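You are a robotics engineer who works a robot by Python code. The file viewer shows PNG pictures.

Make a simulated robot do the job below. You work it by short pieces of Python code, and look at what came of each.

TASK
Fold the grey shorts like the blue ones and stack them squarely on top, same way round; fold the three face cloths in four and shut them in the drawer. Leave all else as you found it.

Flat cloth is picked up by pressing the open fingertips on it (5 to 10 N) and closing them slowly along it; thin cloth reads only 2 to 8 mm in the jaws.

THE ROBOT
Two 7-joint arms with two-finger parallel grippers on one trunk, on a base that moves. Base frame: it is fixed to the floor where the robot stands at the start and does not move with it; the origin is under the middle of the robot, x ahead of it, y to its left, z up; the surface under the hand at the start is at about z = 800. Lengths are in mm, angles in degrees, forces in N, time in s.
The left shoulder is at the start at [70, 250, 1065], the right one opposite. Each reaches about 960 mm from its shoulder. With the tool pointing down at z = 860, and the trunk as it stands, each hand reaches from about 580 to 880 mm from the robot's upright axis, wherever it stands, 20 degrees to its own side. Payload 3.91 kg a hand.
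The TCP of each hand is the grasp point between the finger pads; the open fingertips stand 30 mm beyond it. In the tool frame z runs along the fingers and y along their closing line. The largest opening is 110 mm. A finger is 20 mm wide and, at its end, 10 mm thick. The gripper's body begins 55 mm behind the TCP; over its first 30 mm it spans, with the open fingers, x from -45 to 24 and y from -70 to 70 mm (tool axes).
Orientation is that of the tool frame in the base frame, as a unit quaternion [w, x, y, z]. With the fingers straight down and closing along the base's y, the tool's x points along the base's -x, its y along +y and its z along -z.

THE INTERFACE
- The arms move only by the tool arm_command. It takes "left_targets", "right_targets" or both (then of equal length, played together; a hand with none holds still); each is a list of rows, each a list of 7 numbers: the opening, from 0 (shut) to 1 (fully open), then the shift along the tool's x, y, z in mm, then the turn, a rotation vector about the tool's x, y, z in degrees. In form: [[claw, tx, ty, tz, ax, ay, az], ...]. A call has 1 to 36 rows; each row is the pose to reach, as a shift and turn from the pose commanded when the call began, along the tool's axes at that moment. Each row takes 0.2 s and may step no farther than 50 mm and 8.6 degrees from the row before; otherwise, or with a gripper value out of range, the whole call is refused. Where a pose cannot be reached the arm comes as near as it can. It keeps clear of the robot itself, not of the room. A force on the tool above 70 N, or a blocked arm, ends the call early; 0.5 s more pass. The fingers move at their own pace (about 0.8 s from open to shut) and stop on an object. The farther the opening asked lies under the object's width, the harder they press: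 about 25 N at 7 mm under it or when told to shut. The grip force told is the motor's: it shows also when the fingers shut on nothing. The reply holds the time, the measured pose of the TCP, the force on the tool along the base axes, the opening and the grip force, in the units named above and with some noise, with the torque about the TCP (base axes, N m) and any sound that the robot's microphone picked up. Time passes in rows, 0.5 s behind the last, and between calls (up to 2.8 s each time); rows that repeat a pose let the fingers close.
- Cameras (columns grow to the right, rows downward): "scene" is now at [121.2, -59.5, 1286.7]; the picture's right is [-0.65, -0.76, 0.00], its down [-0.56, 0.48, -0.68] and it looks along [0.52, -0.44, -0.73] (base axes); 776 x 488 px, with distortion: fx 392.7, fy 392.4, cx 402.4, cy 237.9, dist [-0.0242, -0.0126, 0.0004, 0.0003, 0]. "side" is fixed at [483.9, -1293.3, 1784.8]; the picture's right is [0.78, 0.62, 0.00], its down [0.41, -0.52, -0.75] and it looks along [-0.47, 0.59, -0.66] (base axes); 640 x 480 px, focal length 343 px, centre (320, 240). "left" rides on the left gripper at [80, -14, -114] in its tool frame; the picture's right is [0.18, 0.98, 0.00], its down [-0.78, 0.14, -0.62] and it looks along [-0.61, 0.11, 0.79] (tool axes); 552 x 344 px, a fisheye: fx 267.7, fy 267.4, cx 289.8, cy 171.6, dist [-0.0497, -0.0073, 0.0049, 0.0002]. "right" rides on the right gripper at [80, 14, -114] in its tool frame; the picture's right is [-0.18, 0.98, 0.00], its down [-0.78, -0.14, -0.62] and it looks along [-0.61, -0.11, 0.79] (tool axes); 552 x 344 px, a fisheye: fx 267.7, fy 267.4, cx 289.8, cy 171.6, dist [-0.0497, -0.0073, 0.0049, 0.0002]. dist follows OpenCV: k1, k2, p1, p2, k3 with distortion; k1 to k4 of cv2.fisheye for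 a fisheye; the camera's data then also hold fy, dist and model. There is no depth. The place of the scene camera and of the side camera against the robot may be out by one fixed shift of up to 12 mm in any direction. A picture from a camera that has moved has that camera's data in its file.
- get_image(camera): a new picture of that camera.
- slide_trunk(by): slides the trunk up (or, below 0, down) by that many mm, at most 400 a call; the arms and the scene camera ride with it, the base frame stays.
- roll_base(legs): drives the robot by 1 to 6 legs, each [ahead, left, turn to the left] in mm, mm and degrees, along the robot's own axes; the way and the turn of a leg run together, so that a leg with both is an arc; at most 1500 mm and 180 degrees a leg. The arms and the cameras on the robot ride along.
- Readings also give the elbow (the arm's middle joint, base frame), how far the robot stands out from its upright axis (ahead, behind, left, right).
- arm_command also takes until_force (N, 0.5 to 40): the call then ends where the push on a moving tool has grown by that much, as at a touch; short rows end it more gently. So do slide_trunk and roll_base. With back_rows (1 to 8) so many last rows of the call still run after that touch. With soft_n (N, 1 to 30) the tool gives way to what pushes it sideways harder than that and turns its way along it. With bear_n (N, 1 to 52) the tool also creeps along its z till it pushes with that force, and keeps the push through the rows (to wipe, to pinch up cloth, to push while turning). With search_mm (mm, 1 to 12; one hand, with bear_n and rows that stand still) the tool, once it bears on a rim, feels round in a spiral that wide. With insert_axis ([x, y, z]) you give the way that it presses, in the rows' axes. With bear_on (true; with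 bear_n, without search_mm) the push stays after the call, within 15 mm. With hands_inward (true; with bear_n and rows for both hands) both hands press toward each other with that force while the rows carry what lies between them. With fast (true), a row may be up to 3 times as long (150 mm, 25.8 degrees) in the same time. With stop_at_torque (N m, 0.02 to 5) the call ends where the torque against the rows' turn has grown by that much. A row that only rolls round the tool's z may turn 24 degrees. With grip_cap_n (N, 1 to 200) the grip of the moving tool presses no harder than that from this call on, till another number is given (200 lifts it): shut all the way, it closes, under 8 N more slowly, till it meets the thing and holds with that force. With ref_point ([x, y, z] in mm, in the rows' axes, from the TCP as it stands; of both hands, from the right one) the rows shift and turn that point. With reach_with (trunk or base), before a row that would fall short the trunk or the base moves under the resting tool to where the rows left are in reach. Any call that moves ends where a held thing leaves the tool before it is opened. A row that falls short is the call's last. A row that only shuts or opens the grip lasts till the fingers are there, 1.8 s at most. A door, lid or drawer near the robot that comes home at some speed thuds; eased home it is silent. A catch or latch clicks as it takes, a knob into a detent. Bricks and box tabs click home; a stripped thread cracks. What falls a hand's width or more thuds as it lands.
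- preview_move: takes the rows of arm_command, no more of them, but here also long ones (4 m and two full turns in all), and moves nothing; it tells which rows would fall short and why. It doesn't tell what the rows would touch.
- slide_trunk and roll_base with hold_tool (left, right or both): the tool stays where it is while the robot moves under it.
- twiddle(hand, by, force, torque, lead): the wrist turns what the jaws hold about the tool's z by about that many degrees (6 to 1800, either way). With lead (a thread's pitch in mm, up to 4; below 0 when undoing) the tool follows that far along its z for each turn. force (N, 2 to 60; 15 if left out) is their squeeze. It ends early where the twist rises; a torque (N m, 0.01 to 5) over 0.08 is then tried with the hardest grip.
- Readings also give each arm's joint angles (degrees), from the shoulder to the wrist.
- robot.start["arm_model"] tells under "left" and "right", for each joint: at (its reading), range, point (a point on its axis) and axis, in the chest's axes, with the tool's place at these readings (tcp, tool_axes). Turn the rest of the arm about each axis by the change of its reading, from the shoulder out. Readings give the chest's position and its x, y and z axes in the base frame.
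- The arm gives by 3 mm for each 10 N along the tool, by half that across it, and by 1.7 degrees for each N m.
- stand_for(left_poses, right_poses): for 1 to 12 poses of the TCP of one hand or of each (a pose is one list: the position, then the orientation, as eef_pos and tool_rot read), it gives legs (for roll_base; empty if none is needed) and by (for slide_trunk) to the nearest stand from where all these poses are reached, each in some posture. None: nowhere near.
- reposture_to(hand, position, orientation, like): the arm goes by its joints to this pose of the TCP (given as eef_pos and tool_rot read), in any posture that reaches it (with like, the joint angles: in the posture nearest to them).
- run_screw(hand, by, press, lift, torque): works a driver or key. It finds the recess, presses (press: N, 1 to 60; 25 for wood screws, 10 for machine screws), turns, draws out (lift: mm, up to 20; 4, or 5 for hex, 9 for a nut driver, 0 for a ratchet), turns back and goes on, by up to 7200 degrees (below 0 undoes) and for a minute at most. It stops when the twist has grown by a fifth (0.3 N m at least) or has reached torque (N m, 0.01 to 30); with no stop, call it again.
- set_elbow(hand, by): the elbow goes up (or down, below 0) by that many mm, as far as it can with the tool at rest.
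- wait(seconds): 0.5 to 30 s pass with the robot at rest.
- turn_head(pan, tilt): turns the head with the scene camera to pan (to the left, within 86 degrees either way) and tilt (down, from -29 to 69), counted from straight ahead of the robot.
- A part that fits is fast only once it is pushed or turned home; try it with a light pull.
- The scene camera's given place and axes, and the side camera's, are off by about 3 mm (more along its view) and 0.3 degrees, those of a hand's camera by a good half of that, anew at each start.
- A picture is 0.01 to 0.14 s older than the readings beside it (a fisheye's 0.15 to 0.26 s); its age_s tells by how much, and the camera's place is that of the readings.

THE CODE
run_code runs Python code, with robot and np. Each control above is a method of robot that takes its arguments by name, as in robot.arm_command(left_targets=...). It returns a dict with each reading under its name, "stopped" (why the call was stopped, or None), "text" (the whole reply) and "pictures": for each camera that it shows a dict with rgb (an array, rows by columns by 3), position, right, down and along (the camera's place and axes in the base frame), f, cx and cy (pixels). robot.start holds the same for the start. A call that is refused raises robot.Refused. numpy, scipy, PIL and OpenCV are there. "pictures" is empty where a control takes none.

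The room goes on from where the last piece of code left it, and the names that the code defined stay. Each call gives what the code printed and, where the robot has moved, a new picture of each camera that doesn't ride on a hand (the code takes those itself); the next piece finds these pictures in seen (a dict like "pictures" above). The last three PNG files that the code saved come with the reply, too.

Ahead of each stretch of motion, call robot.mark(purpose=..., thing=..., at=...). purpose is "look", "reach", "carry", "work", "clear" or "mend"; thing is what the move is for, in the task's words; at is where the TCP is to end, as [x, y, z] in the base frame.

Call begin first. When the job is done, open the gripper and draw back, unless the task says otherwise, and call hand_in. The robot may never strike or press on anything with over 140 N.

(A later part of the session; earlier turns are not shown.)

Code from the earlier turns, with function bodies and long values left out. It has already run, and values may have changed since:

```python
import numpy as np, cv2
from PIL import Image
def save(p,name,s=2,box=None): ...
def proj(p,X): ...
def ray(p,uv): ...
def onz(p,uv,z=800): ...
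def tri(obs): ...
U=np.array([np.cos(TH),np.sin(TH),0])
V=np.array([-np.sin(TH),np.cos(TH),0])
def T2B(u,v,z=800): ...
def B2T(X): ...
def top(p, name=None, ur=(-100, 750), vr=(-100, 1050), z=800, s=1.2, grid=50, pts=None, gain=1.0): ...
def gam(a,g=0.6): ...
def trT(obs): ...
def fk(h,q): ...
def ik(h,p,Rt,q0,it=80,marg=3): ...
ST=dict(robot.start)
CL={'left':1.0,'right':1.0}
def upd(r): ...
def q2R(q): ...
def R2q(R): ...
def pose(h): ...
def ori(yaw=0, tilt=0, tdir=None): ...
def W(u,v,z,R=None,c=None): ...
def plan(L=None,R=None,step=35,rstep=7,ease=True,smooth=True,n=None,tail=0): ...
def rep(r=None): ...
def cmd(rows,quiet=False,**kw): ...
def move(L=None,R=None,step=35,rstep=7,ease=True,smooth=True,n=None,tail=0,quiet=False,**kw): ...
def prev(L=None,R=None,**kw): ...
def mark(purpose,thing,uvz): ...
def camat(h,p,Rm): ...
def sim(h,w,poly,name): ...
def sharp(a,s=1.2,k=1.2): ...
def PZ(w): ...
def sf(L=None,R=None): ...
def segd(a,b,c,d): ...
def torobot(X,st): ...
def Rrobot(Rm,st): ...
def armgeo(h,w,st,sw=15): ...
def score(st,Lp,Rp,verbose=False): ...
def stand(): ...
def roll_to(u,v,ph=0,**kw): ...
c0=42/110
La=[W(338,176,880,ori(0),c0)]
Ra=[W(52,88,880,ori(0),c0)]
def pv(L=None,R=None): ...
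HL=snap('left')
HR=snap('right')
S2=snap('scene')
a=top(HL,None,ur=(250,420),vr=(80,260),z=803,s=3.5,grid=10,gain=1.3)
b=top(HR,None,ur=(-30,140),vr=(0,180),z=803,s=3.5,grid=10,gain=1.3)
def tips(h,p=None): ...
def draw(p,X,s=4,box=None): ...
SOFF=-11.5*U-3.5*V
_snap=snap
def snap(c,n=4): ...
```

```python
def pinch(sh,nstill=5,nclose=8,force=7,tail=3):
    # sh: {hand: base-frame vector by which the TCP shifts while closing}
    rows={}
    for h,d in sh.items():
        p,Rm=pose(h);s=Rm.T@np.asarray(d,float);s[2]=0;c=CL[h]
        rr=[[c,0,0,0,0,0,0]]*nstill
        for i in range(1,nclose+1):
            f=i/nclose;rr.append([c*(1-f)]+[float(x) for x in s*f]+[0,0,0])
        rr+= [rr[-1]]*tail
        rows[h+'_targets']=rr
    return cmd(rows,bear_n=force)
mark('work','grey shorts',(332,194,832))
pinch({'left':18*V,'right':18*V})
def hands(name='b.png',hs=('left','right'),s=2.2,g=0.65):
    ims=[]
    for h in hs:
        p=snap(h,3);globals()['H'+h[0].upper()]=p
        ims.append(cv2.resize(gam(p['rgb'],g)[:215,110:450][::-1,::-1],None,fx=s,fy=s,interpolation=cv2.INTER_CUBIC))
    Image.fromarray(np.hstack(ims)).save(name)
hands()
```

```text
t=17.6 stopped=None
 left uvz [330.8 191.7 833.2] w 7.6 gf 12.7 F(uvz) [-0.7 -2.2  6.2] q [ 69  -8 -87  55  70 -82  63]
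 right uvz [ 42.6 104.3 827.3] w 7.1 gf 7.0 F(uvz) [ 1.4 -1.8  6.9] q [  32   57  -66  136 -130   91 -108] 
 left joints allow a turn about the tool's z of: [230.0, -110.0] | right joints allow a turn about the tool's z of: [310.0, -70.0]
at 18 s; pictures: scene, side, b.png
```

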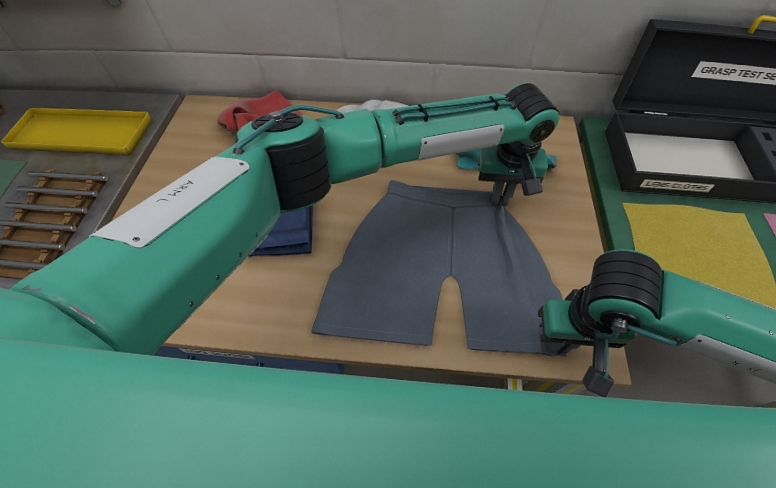

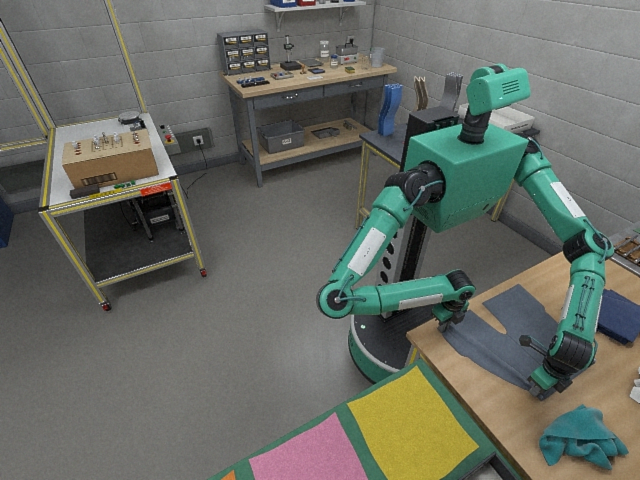

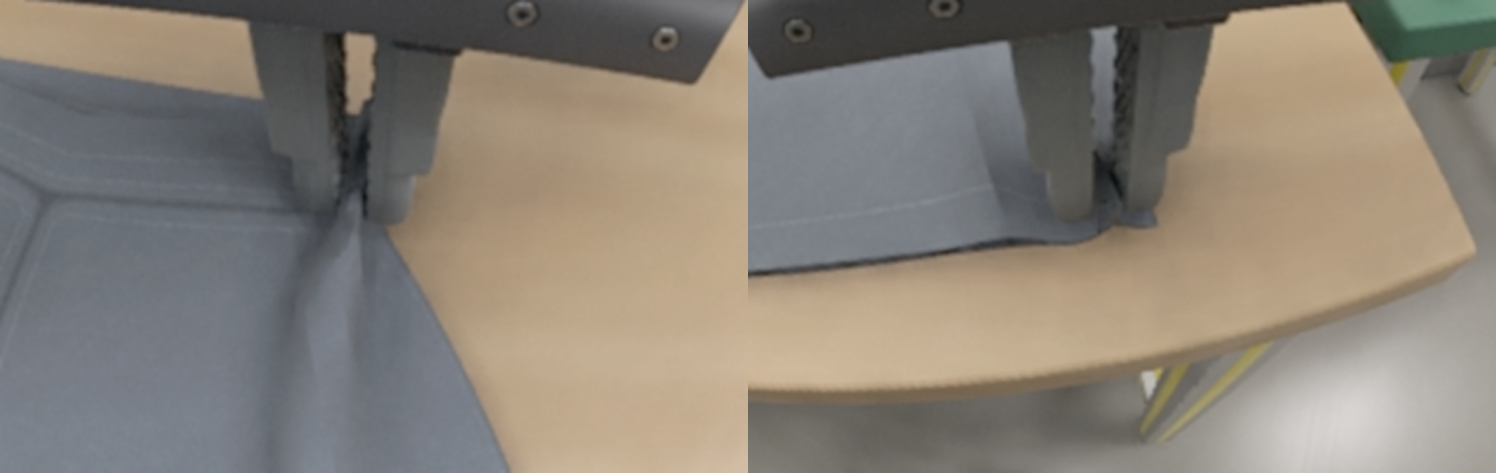

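```python
S3=snap('scene');top(S3,'t1.png',ur=(-20,420),vr=(0,560),z=802,s=2,grid=20,gain=1.4)
def WT(u,v,z,R,c=None): return (T2B(u,v,z)-30*R[:,2],R,c)   # by fingertip
vf=280
def arc(u,r,z0,ths,tl,hk=0.88,zend=14):
    return [WT(u,vf-r*np.cos(np.radians(t)),z0+hk*r*np.sin(np.radians(t))+zend*t/180,ori(0,tl*t/180,-90),0) for t in ths]
ths=[12,30,50,70,90,105]
move(L=arc(331,88,803,ths,45),R=arc(42,176,798,ths,35),step=25)
hands();S4=snap('scene');save(gam(S4['rgb'],0.7),'a.png',3,(250,100,620,400))
```

```text
t=21.1 stopped=None
 left uvz [331.6 318.9 909.4] w 6.3 gf 8.4 F(uvz) [-1.9 -0.5 -0.3] q [ 65  21 -73  85  79 -73  58]
 right uvz [ 43.2 338.2 981.3] w 6.3 gf 4.7 F(uvz) [ 1.5 -0.7 -1. ] q [ 90   6 -99 121 -86 100 -64] 
 left joints allow a turn about the tool's z of: [230.0, -140.0] | right joints allow a turn about the tool's z of: [240.0, -100.0]
at 21 s; pictures: scene, side, t1.png, b.png, a.png
```

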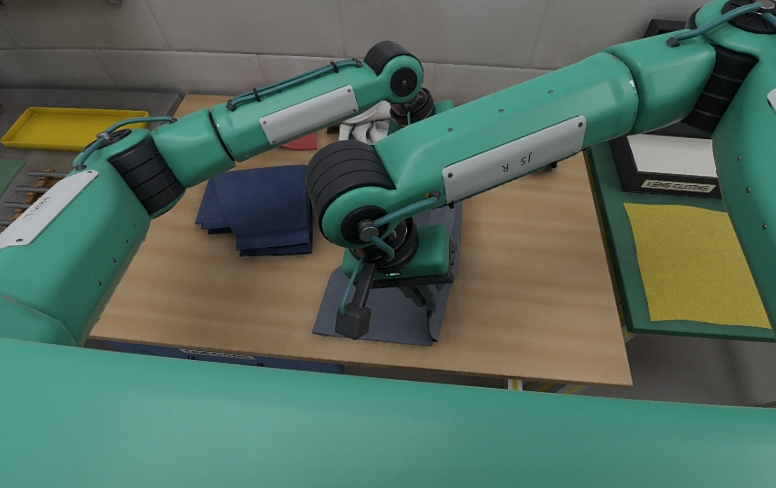

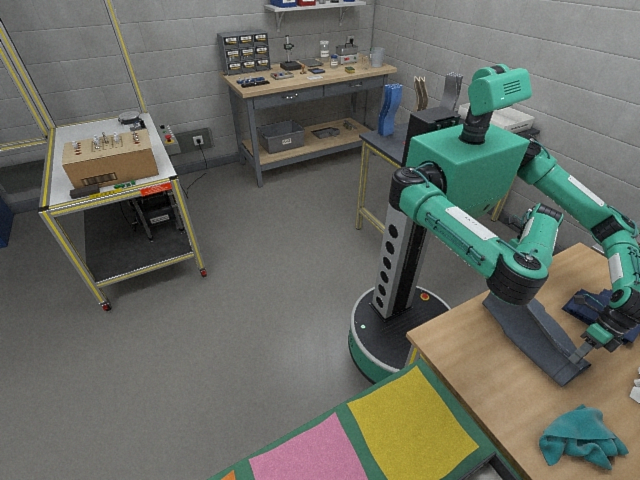

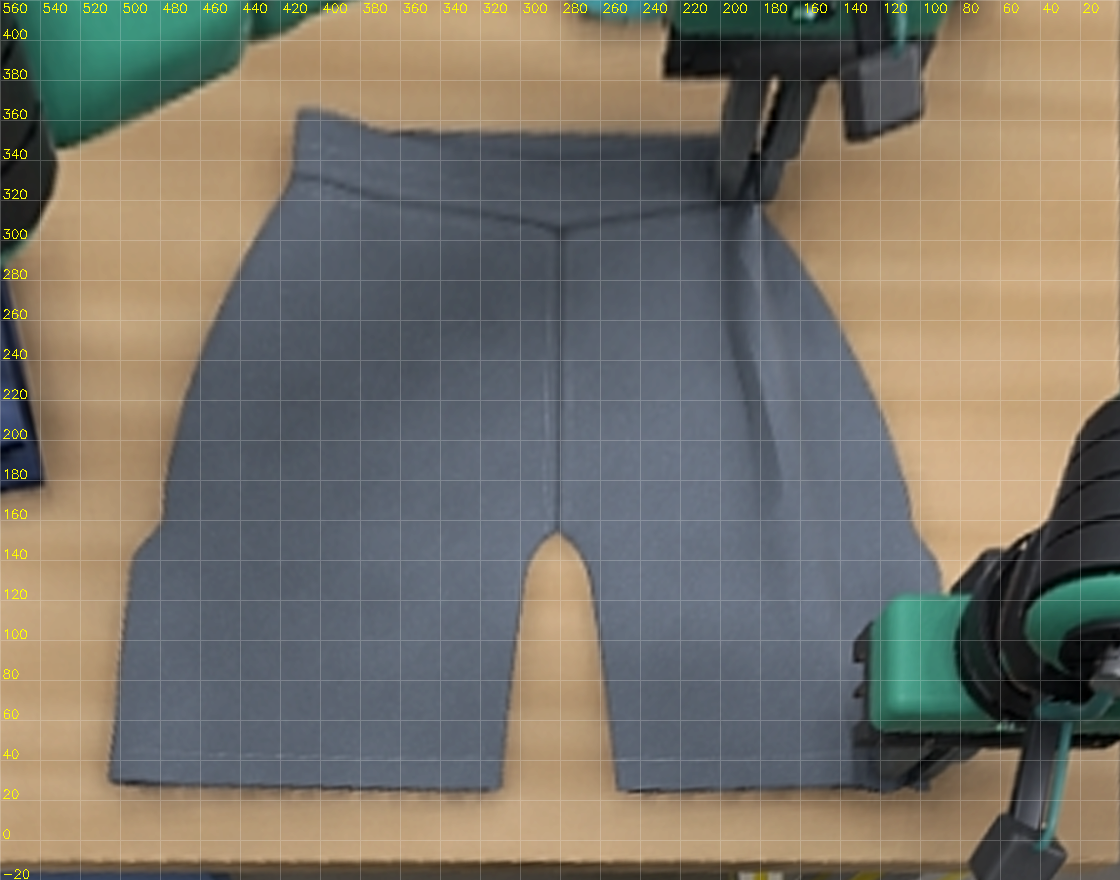

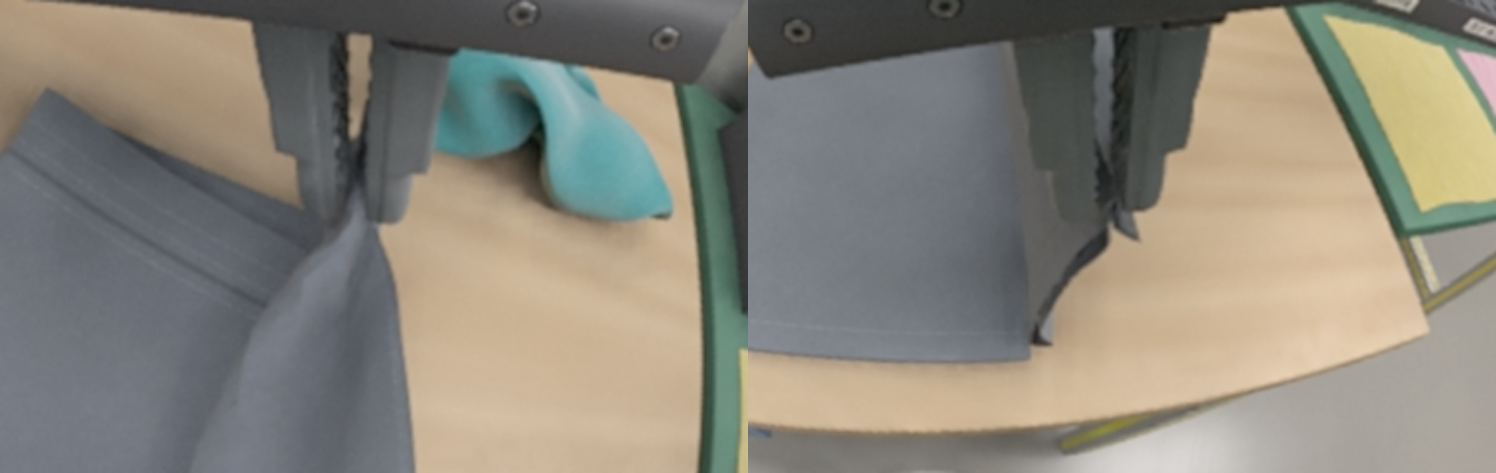

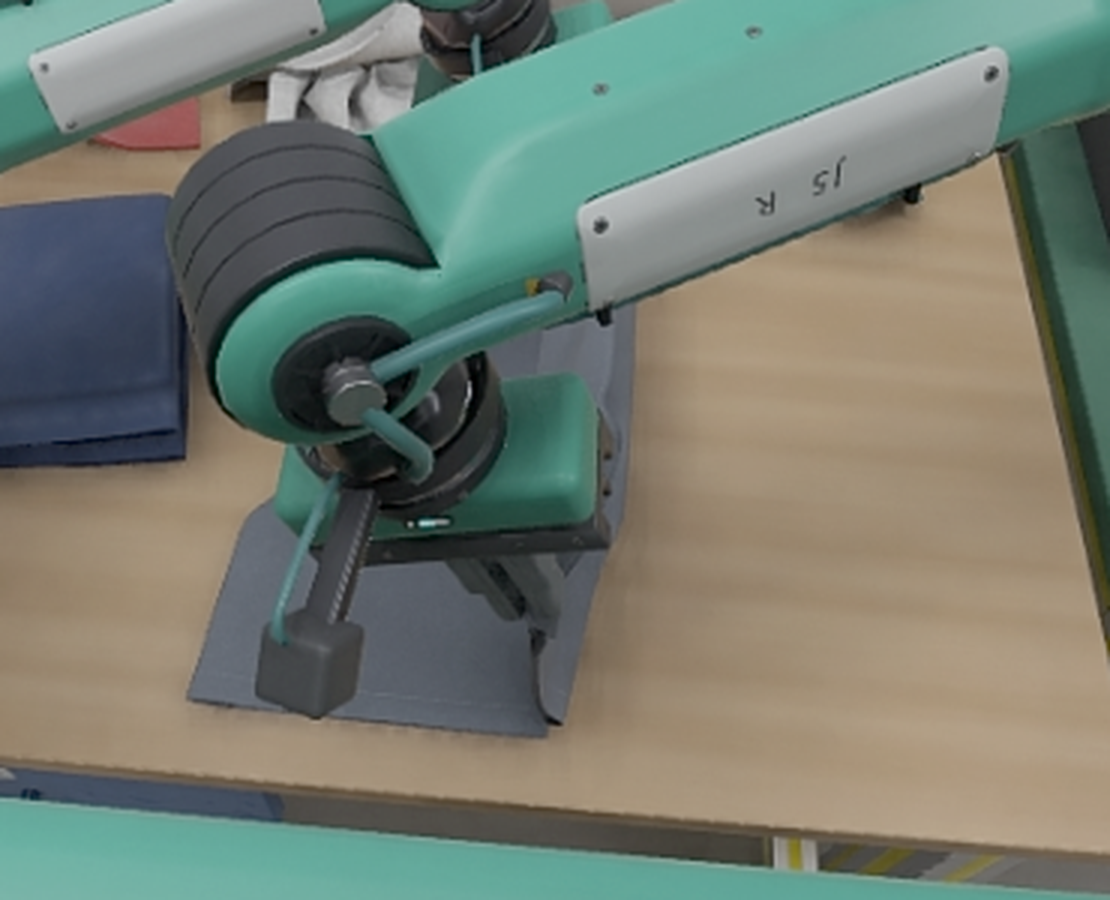

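```python
save(gam(snap('side')['rgb'],0.7),'c.png',6,(470,270,640,400))
vf=281
ths=[125,145,165,180]
Lw=arc(331,87,803,ths,50,zend=16);Rw=arc(42,175,798,ths,35,zend=14)
prev(Lw,Rw,step=25)
```

```text
11 rows: every row is in reach
at 21 s; pictures: scene, side, c.png
```

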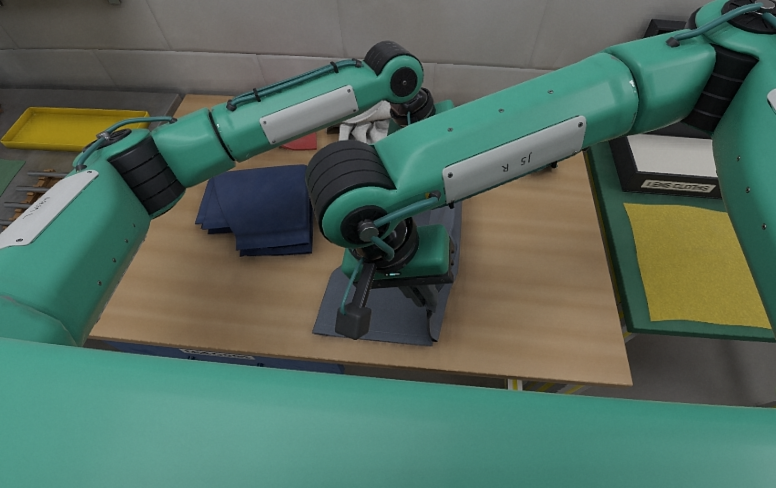

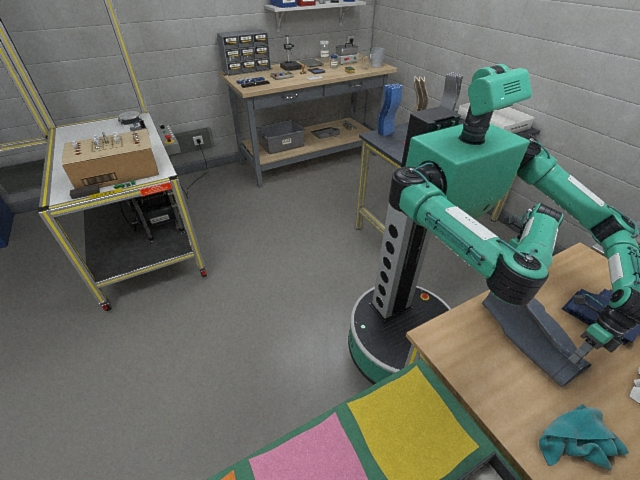

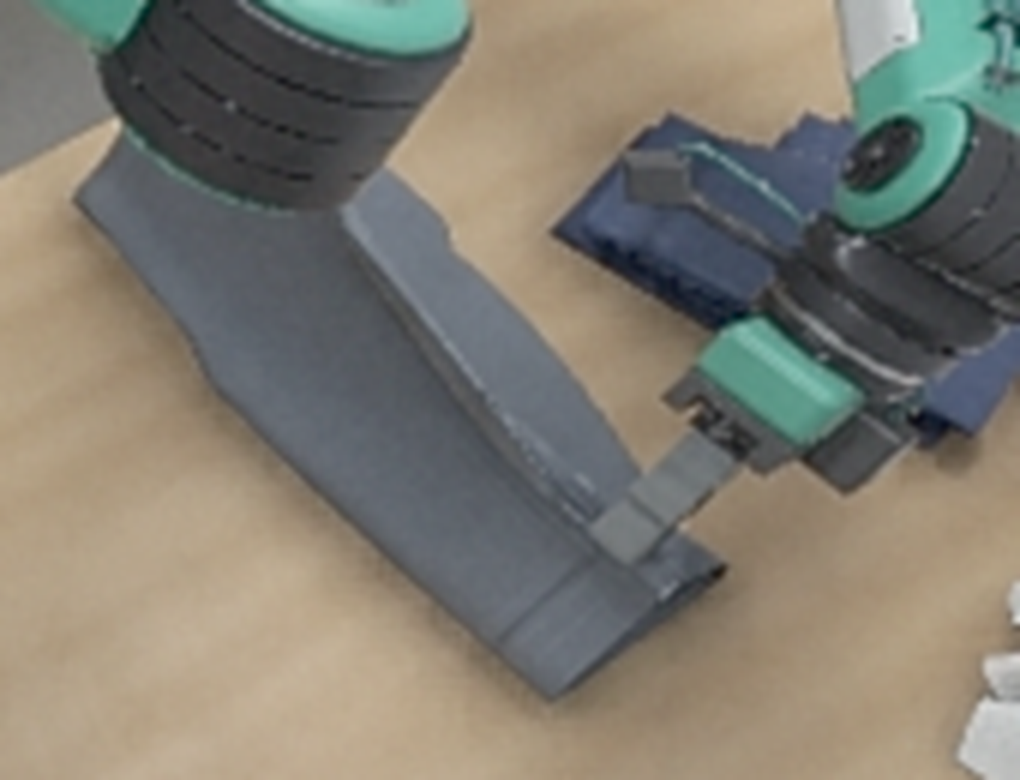

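```python
mark('work','grey shorts',(331,390,838))
move(Lw,Rw,step=25)
hands();S4=snap('scene');top(S4,'t1.png',ur=(-20,420),vr=(200,600),z=806,s=2,grid=20,gain=1.4)
save(gam(snap('side')['rgb'],0.7),'c.png',6,(470,270,640,400))
```

```text
t=23.9 stopped=None
 left uvz [330.3 392.9 839.2] w 5.0 gf 24.7 F(uvz) [-3.2  1.2  0.8] q [ 48  31 -61  83  96 -58  30]
 right uvz [ 42.1 473.6 837. ] w 6.1 gf 3.7 F(uvz) [ 2.8 -1.2 -0.1] q [  79  -22 -115   84  -88  101  -72] 
 left joints allow a turn about the tool's z of: [200.0, -140.0] | right joints allow a turn about the tool's z of: [240.0, -100.0]
at 24 s; pictures: scene, side, b.png, t1.png, c.png
```

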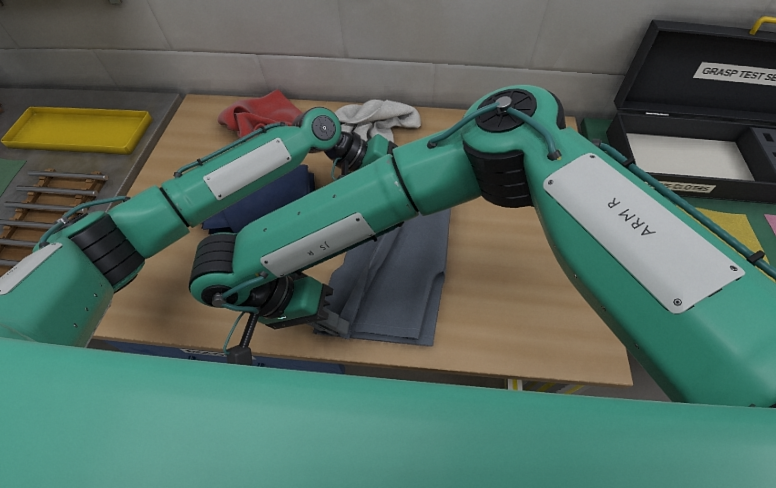

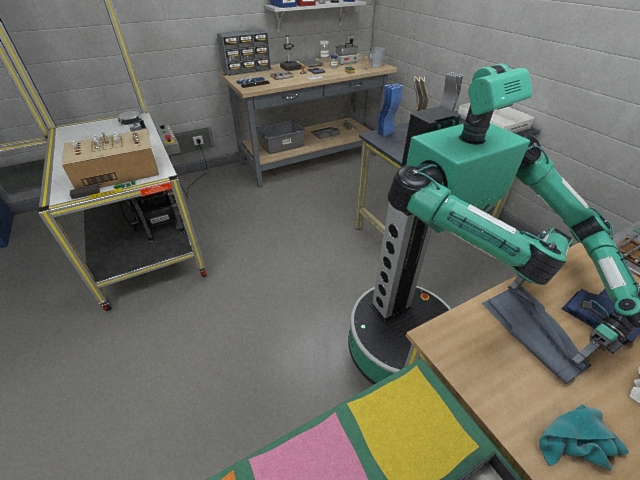

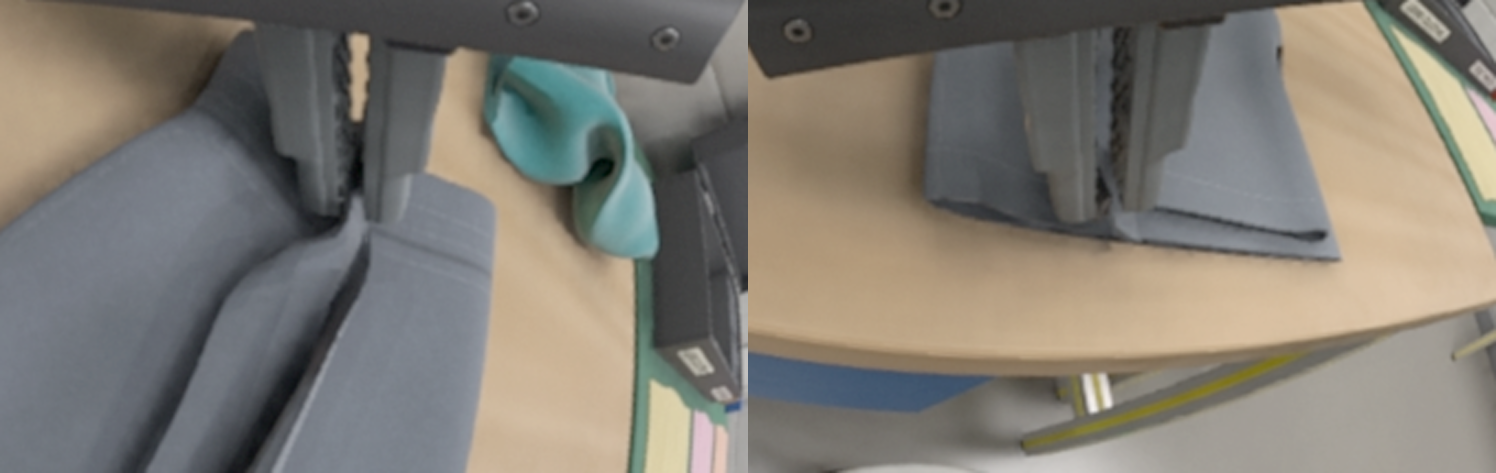

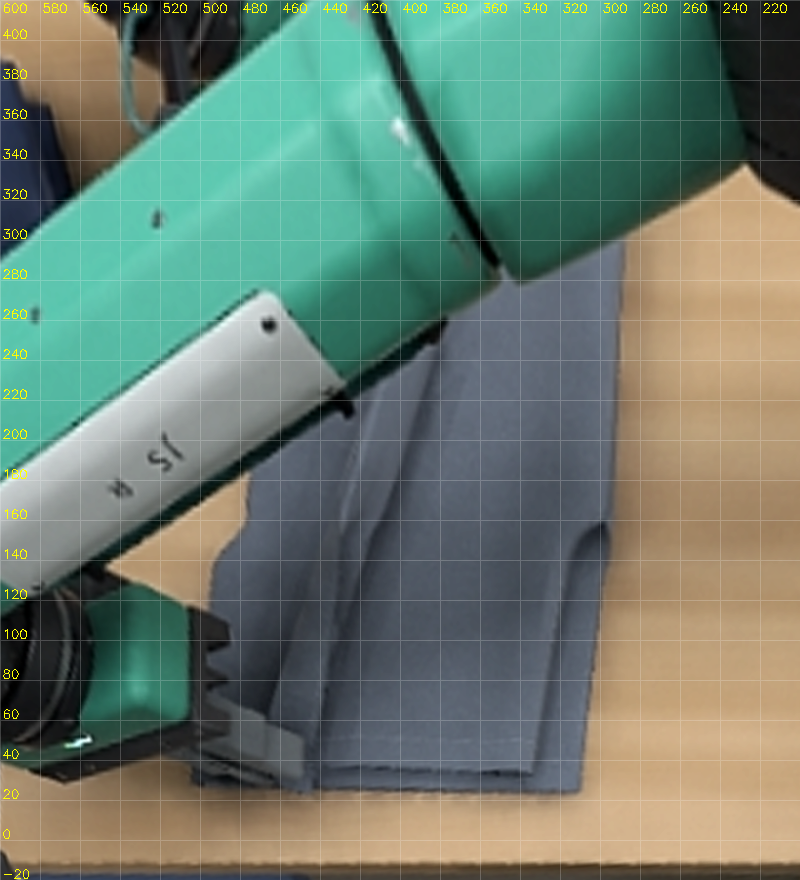

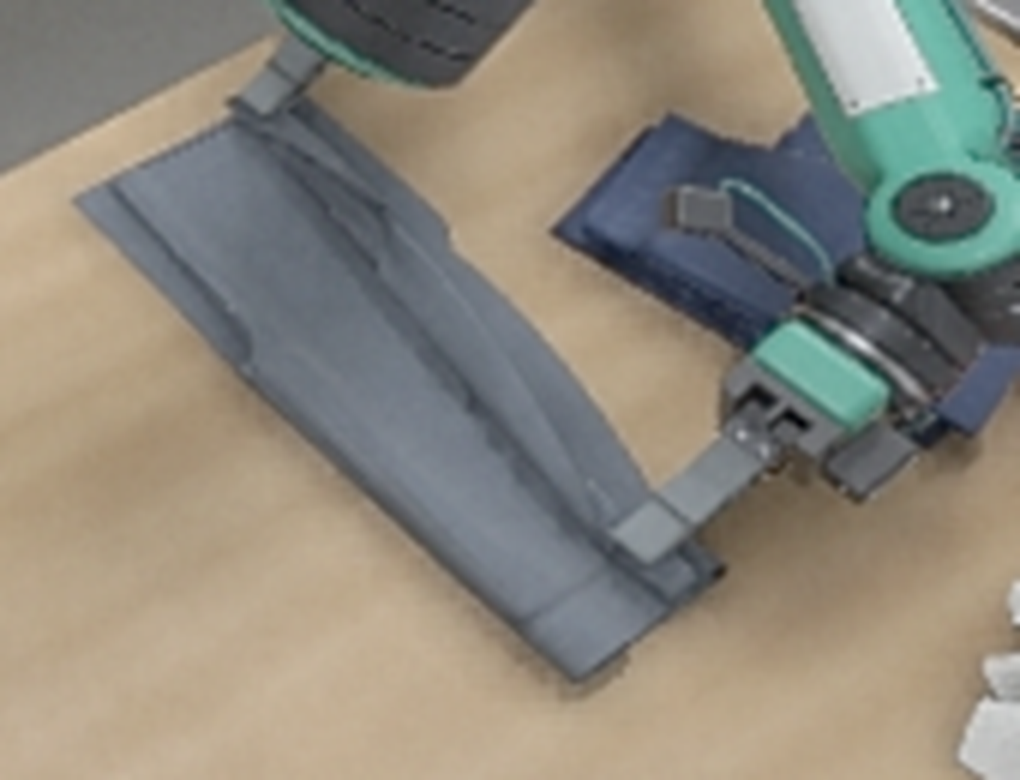

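```python
mark('mend','grey shorts',(331,375,838))
Lw=[WT(330,335,858,ori(0,38,-90),0),WT(330,288,880,ori(0,28,-90),0)]
Rw=[WT(44,385,905,ori(0,27,-90),0),WT(44,300,946,ori(0,20,-90),0)]
Lw+=[WT(330,308,859,ori(0,35,-90),0),WT(330,333,837,ori(0,43,-90),0),WT(330,356,819,ori(0,50,-90),0)]
Rw+=[WT(44,345,906,ori(0,25,-90),0),WT(44,398,856,ori(0,31,-90),0),WT(44,445,813,ori(0,35,-90),0)]
move(Lw,Rw,step=25)
hands();S4=snap('scene');top(S4,'t1.png',ur=(-20,420),vr=(200,600),z=806,s=2,grid=20,gain=1.4)
save(gam(snap('side')['rgb'],0.7),'c.png',6,(470,270,640,400))
```

```text
t=28.2 stopped=None
 left uvz [330.  378.2 838.5] w 5.0 gf 25.1 F(uvz) [-2.4 -0.   0.5] q [ 48  29 -62  82  95 -57  30]
 right uvz [ 43.4 462.2 837.2] w 5.9 gf 3.5 F(uvz) [ 1.9 -1.2 -0.7] q [  80  -21 -116   86  -87  100  -71] 
 left joints allow a turn about the tool's z of: [200.0, -140.0] | right joints allow a turn about the tool's z of: [240.0, -100.0]
at 28 s; pictures: scene, side, b.png, t1.png, c.png
```

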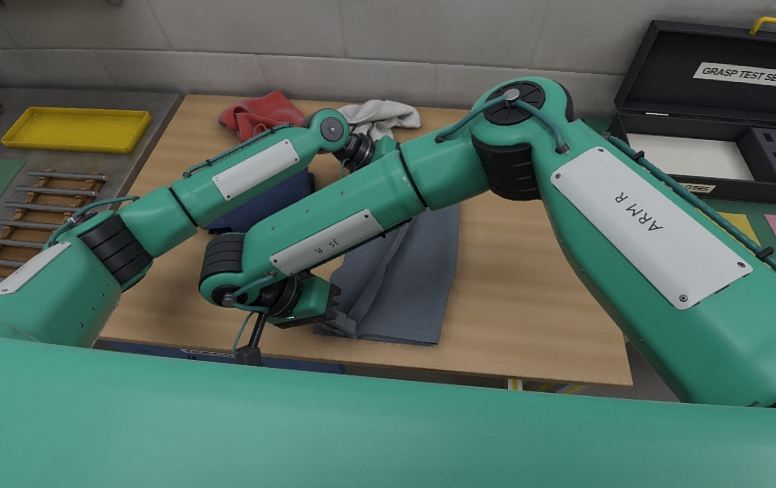

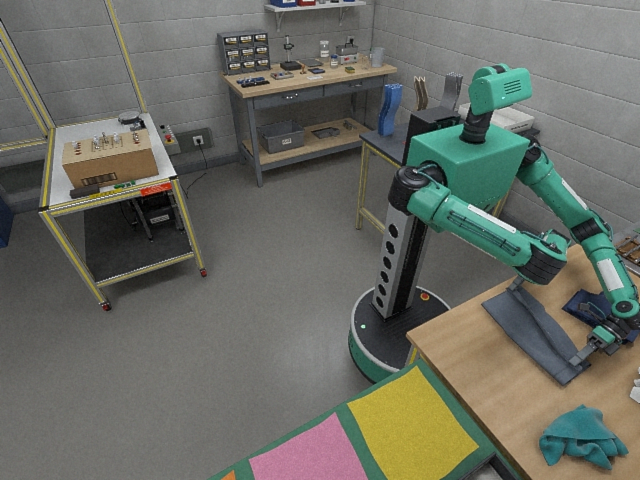

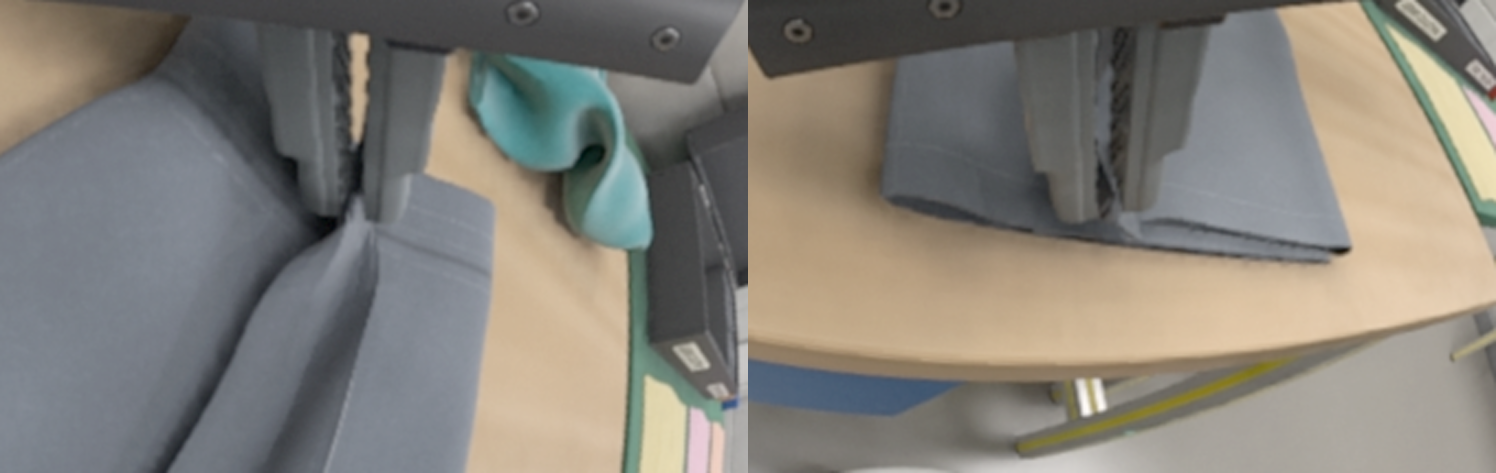

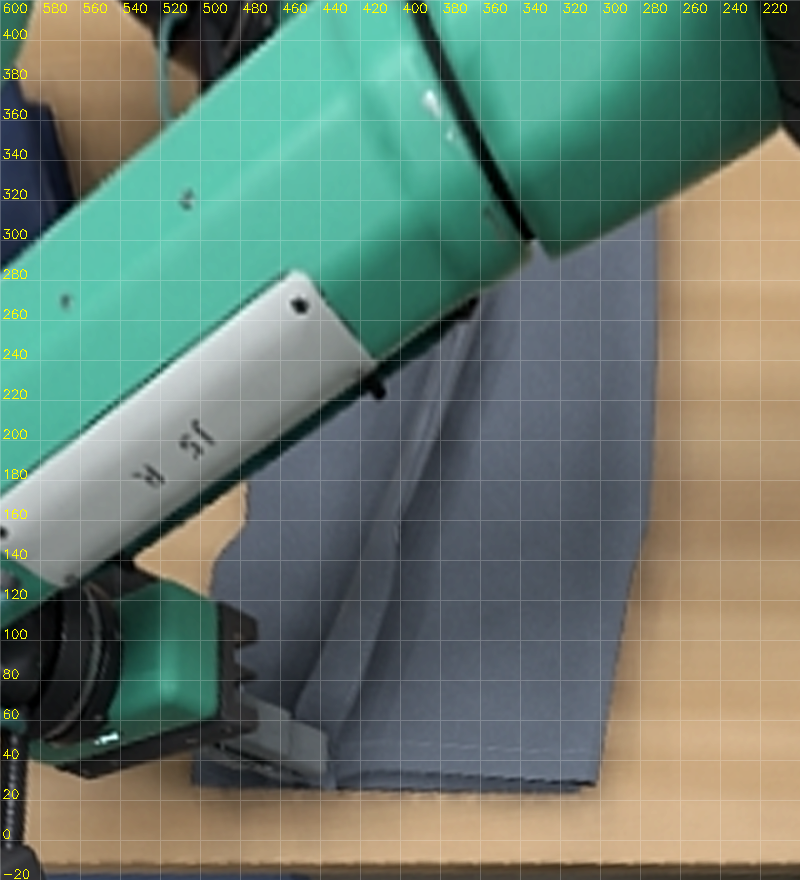

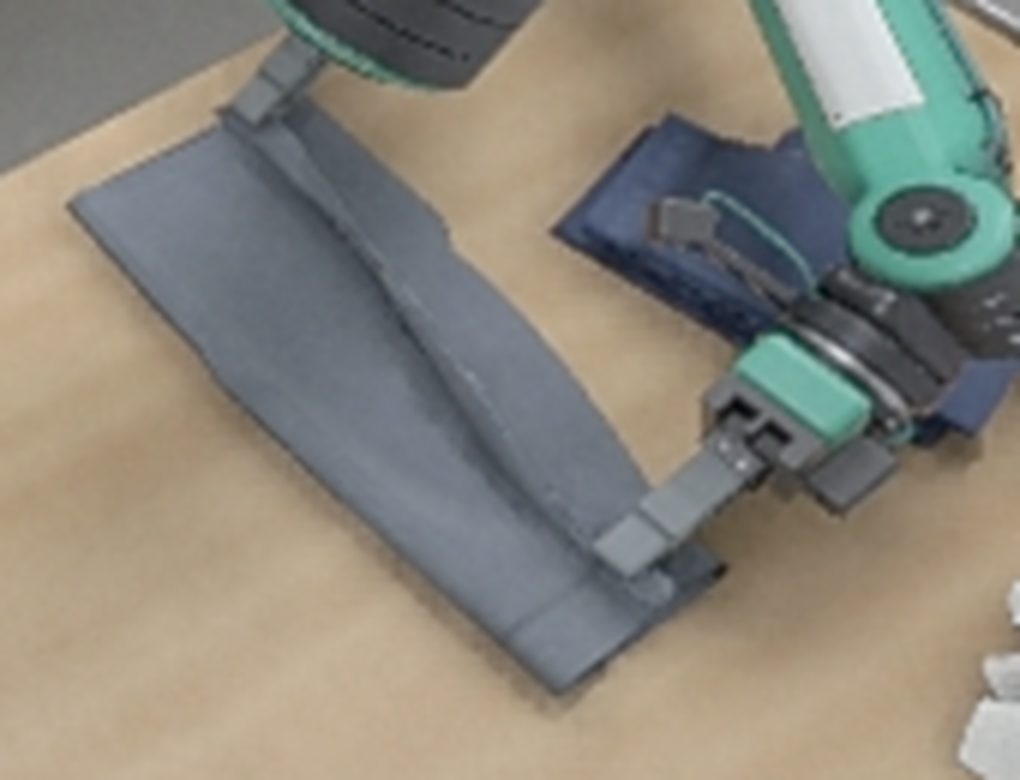

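```python
mark('clear','grey shorts',(330,470,930))
c1=24/110
Lw=[WT(330,362,823,ori(0,50,-90),0.0),WT(330,368,828,ori(0,48,-90),c1),WT(330,395,829,ori(0,44,-90),c1),WT(330,430,835,ori(0,36,-90),c1),WT(325,460,900,ori(0,25,-90),c1)]
Rw=[WT(44,452,815,ori(0,35,-90),0.0),WT(44,457,819,ori(0,34,-90),c1),WT(44,482,820,ori(0,30,-90),c1),WT(44,515,825,ori(0,22,-90),c1),WT(44,525,890,ori(0,10,-90),c1)]
rows=plan(Lw,Rw,step=12)
print(len(rows['left_targets']),robot.preview_move(**rows)['text'])
cmd(rows)
hands();S4=snap('scene');top(S4,'t1.png',ur=(-20,420),vr=(200,600),z=806,s=2,grid=20,gain=1.4)
save(gam(snap('side')['rgb'],0.7),'c.png',6,(470,270,640,400))
```

```text
14 every row is in reach
t=32.0 stopped=None
 left uvz [326.1 470.7 926.2] w 24.4 gf 0.0 F(uvz) [0. 0. 0.] q [ 63  38 -69  94  86 -76  49]
 right uvz [ 43.1 528.4 919.2] w 23.5 gf 0.1 F(uvz) [-0.1 -0.3 -0.4] q [  85  -16 -102   95  -92   89  -69] 
 left joints allow a turn about the tool's z of: [220.0, -120.0] | right joints allow a turn about the tool's z of: [240.0, -100.0]
at 32 s; pictures: scene, side, b.png, t1.png, c.png
```

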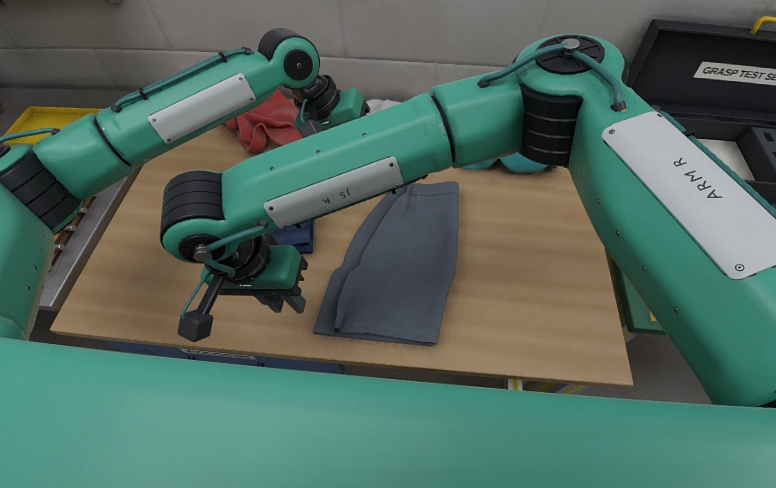

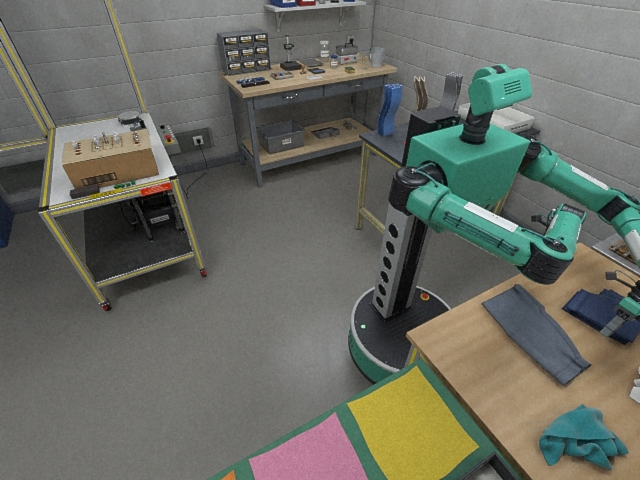

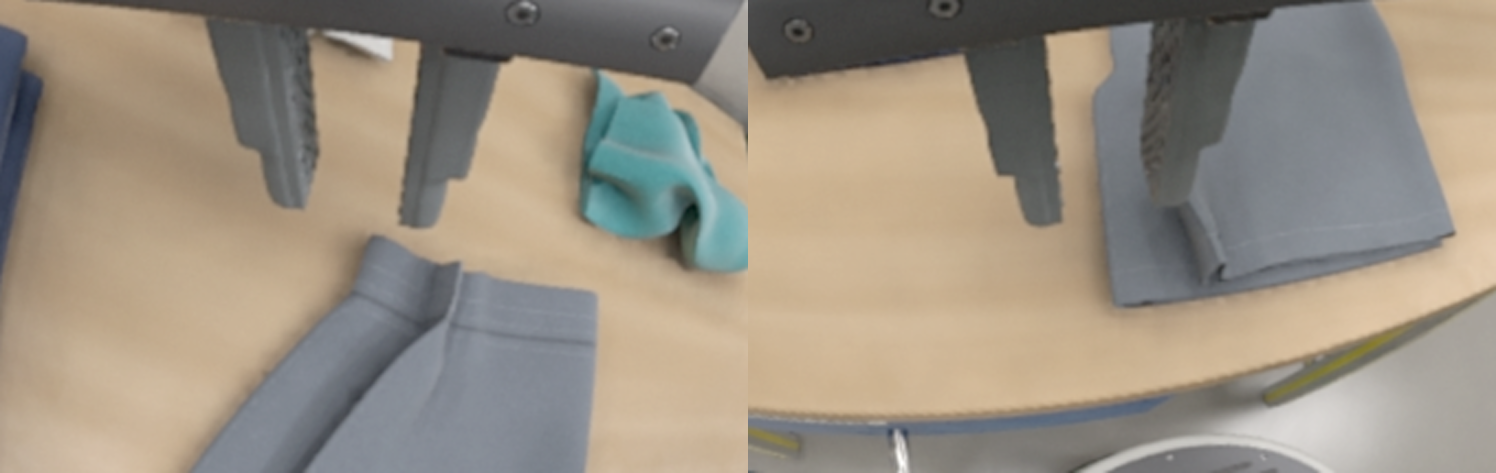

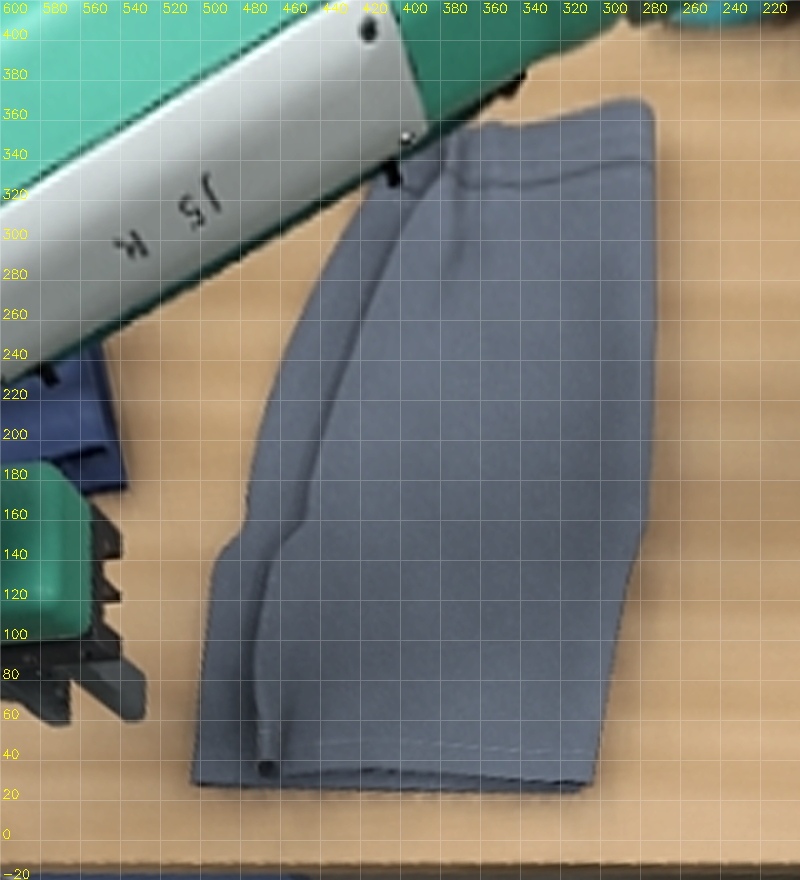

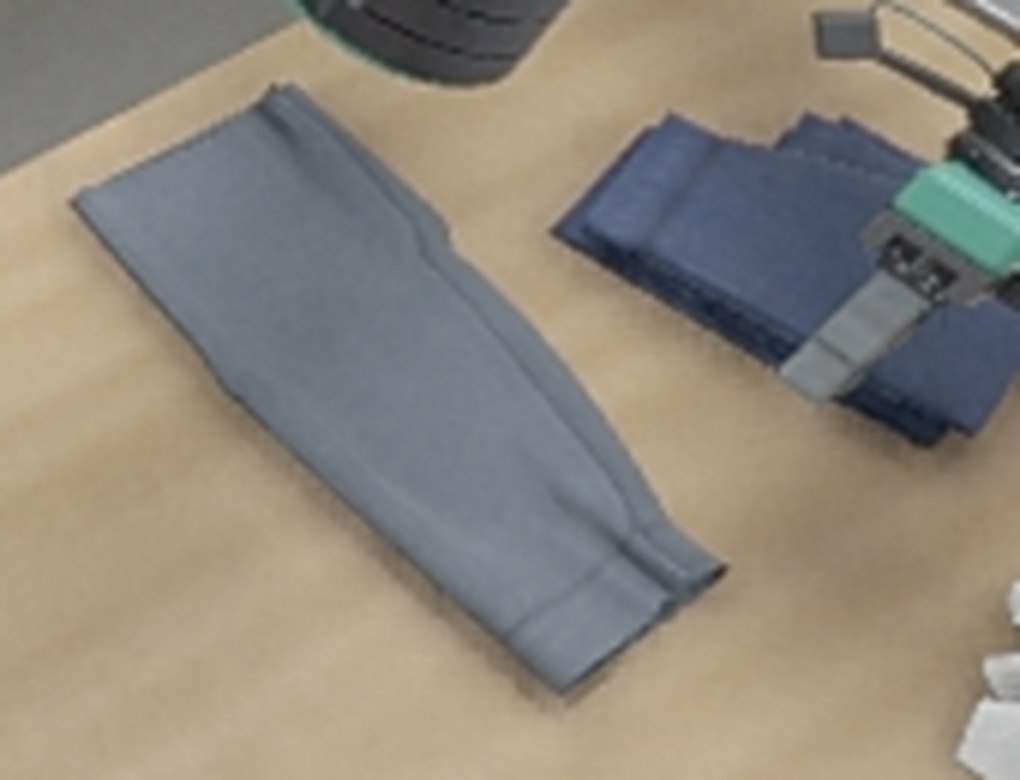

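```python
HL=snap('left',10);HR=snap('right',10)
a=cv2.resize(gam(sharp(HL['rgb']),0.7)[10:130,160:330][::-1,::-1],None,fx=5,fy=5,interpolation=cv2.INTER_CUBIC)
b=cv2.resize(gam(sharp(HR['rgb']),0.7)[50:170,120:300][::-1,::-1],None,fx=5,fy=5,interpolation=cv2.INTER_CUBIC)
Image.fromarray(np.hstack([a,b])).save('a.png')
top(HL,'t1.png',ur=(180,420),vr=(250,520),z=806,s=3,grid=20,gain=1.2)
```

```text
at 32 s; pictures: a.png, t1.png
```

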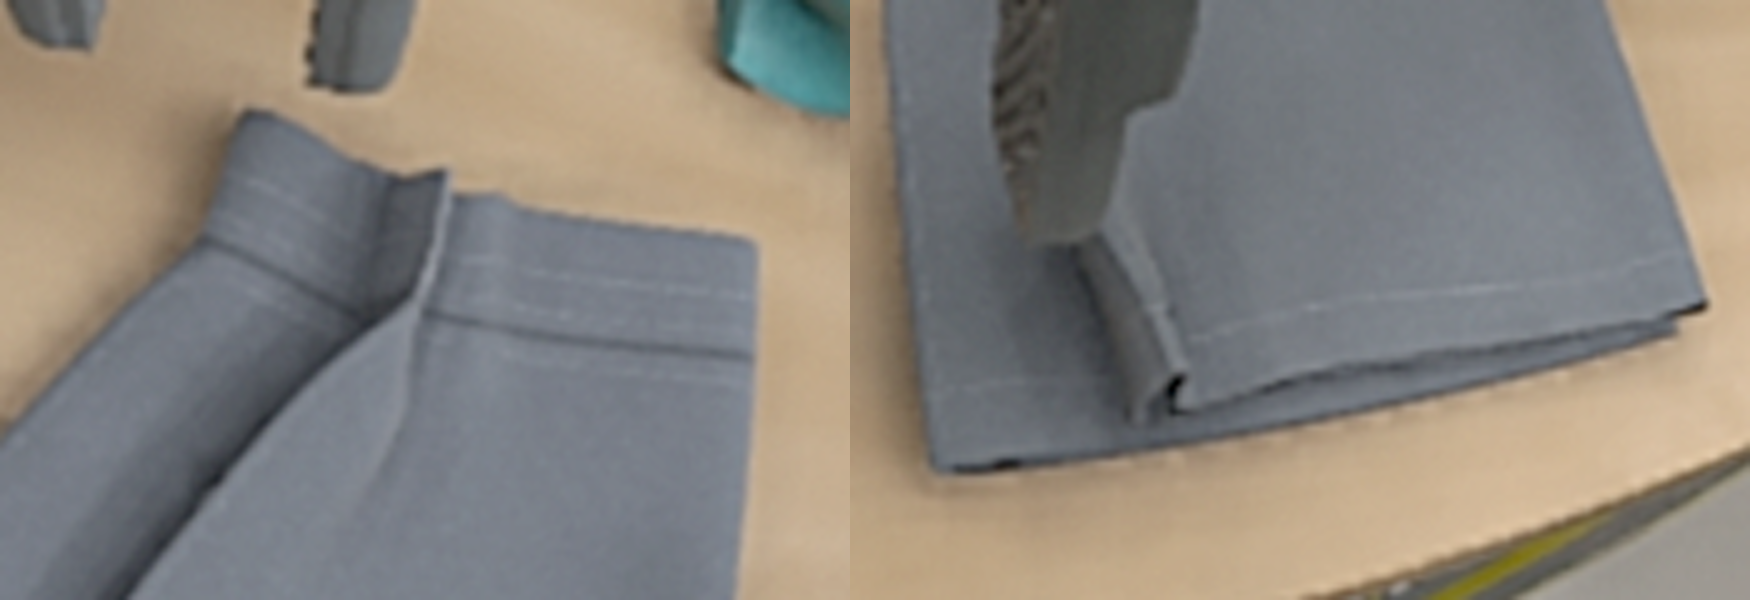

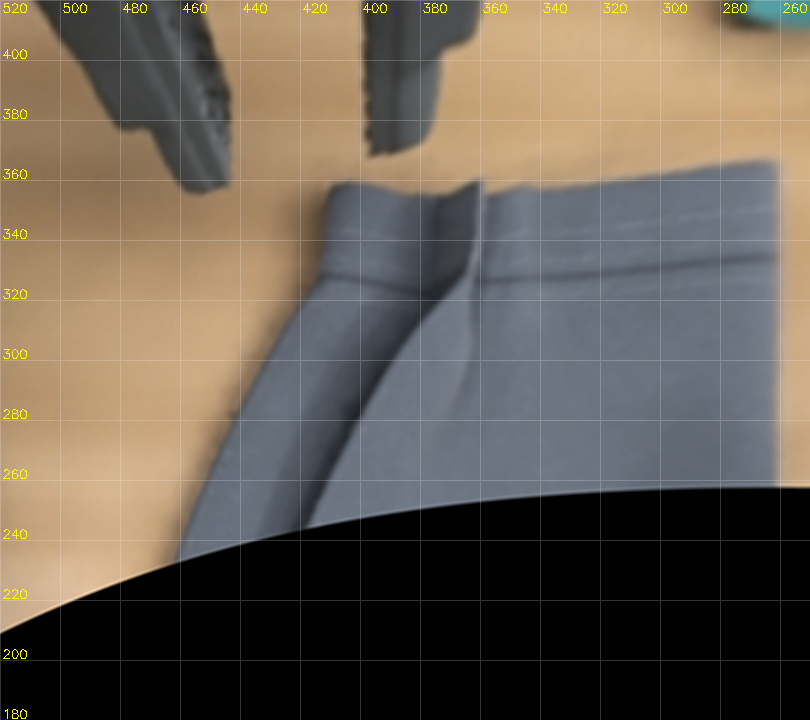

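```python
mark('work','grey shorts',(340,384,836))
R0=ori(0)
Lw=[WT(338,385,865,ori(0,8,-90),0.05),WT(340,346,832,R0,0),WT(340,346,812,R0,0),WT(340,365,810,R0,0),WT(340,386,810,R0,0)]
Rw=[WT(42,470,858,ori(0,3,-90),0.05),WT(41,440,828,R0,0),WT(41,440,808,R0,0),WT(41,460,806,R0,0),WT(41,481,806,R0,0)]
move(Lw,Rw,step=18)
still=[[0,0,0,0,0,0,0]]*5
cmd({'left_targets':still,'right_targets':still},bear_n=5)
hands()
```

```text
t=35.0 stopped=None
 left uvz [339.5 385.2 840.7] w 0.0 gf 19.3 F(uvz) [ 0.2 -0.7  0.1] q [ 67  18 -83  79  69 -86  60]
 right uvz [ 41.2 480.8 835.7] w 0.0 gf 19.5 F(uvz) [-0.3 -0.1  0.1] q [  78   -6 -110  104 -107   76  -66] 
 left joints allow a turn about the tool's z of: [230.0, -120.0] | right joints allow a turn about the tool's z of: [260.0, -110.0]
t=36.3 stopped=None
 left uvz [339.7 385.3 835.8] w 0.0 gf 19.1 F(uvz) [-0.3 -0.5  4.1] q [ 67  18 -83  78  69 -85  60]
 right uvz [ 41.1 480.9 830.4] w 0.0 gf 18.6 F(uvz) [0.1 0.3 3.9] q [  78   -6 -110  103 -108   75  -66] 
 left joints allow a turn about the tool's z of: [230.0, -120.0] | right joints allow a turn about the tool's z of: [270.0, -110.0]
at 36 s; pictures: scene, side, b.png
```

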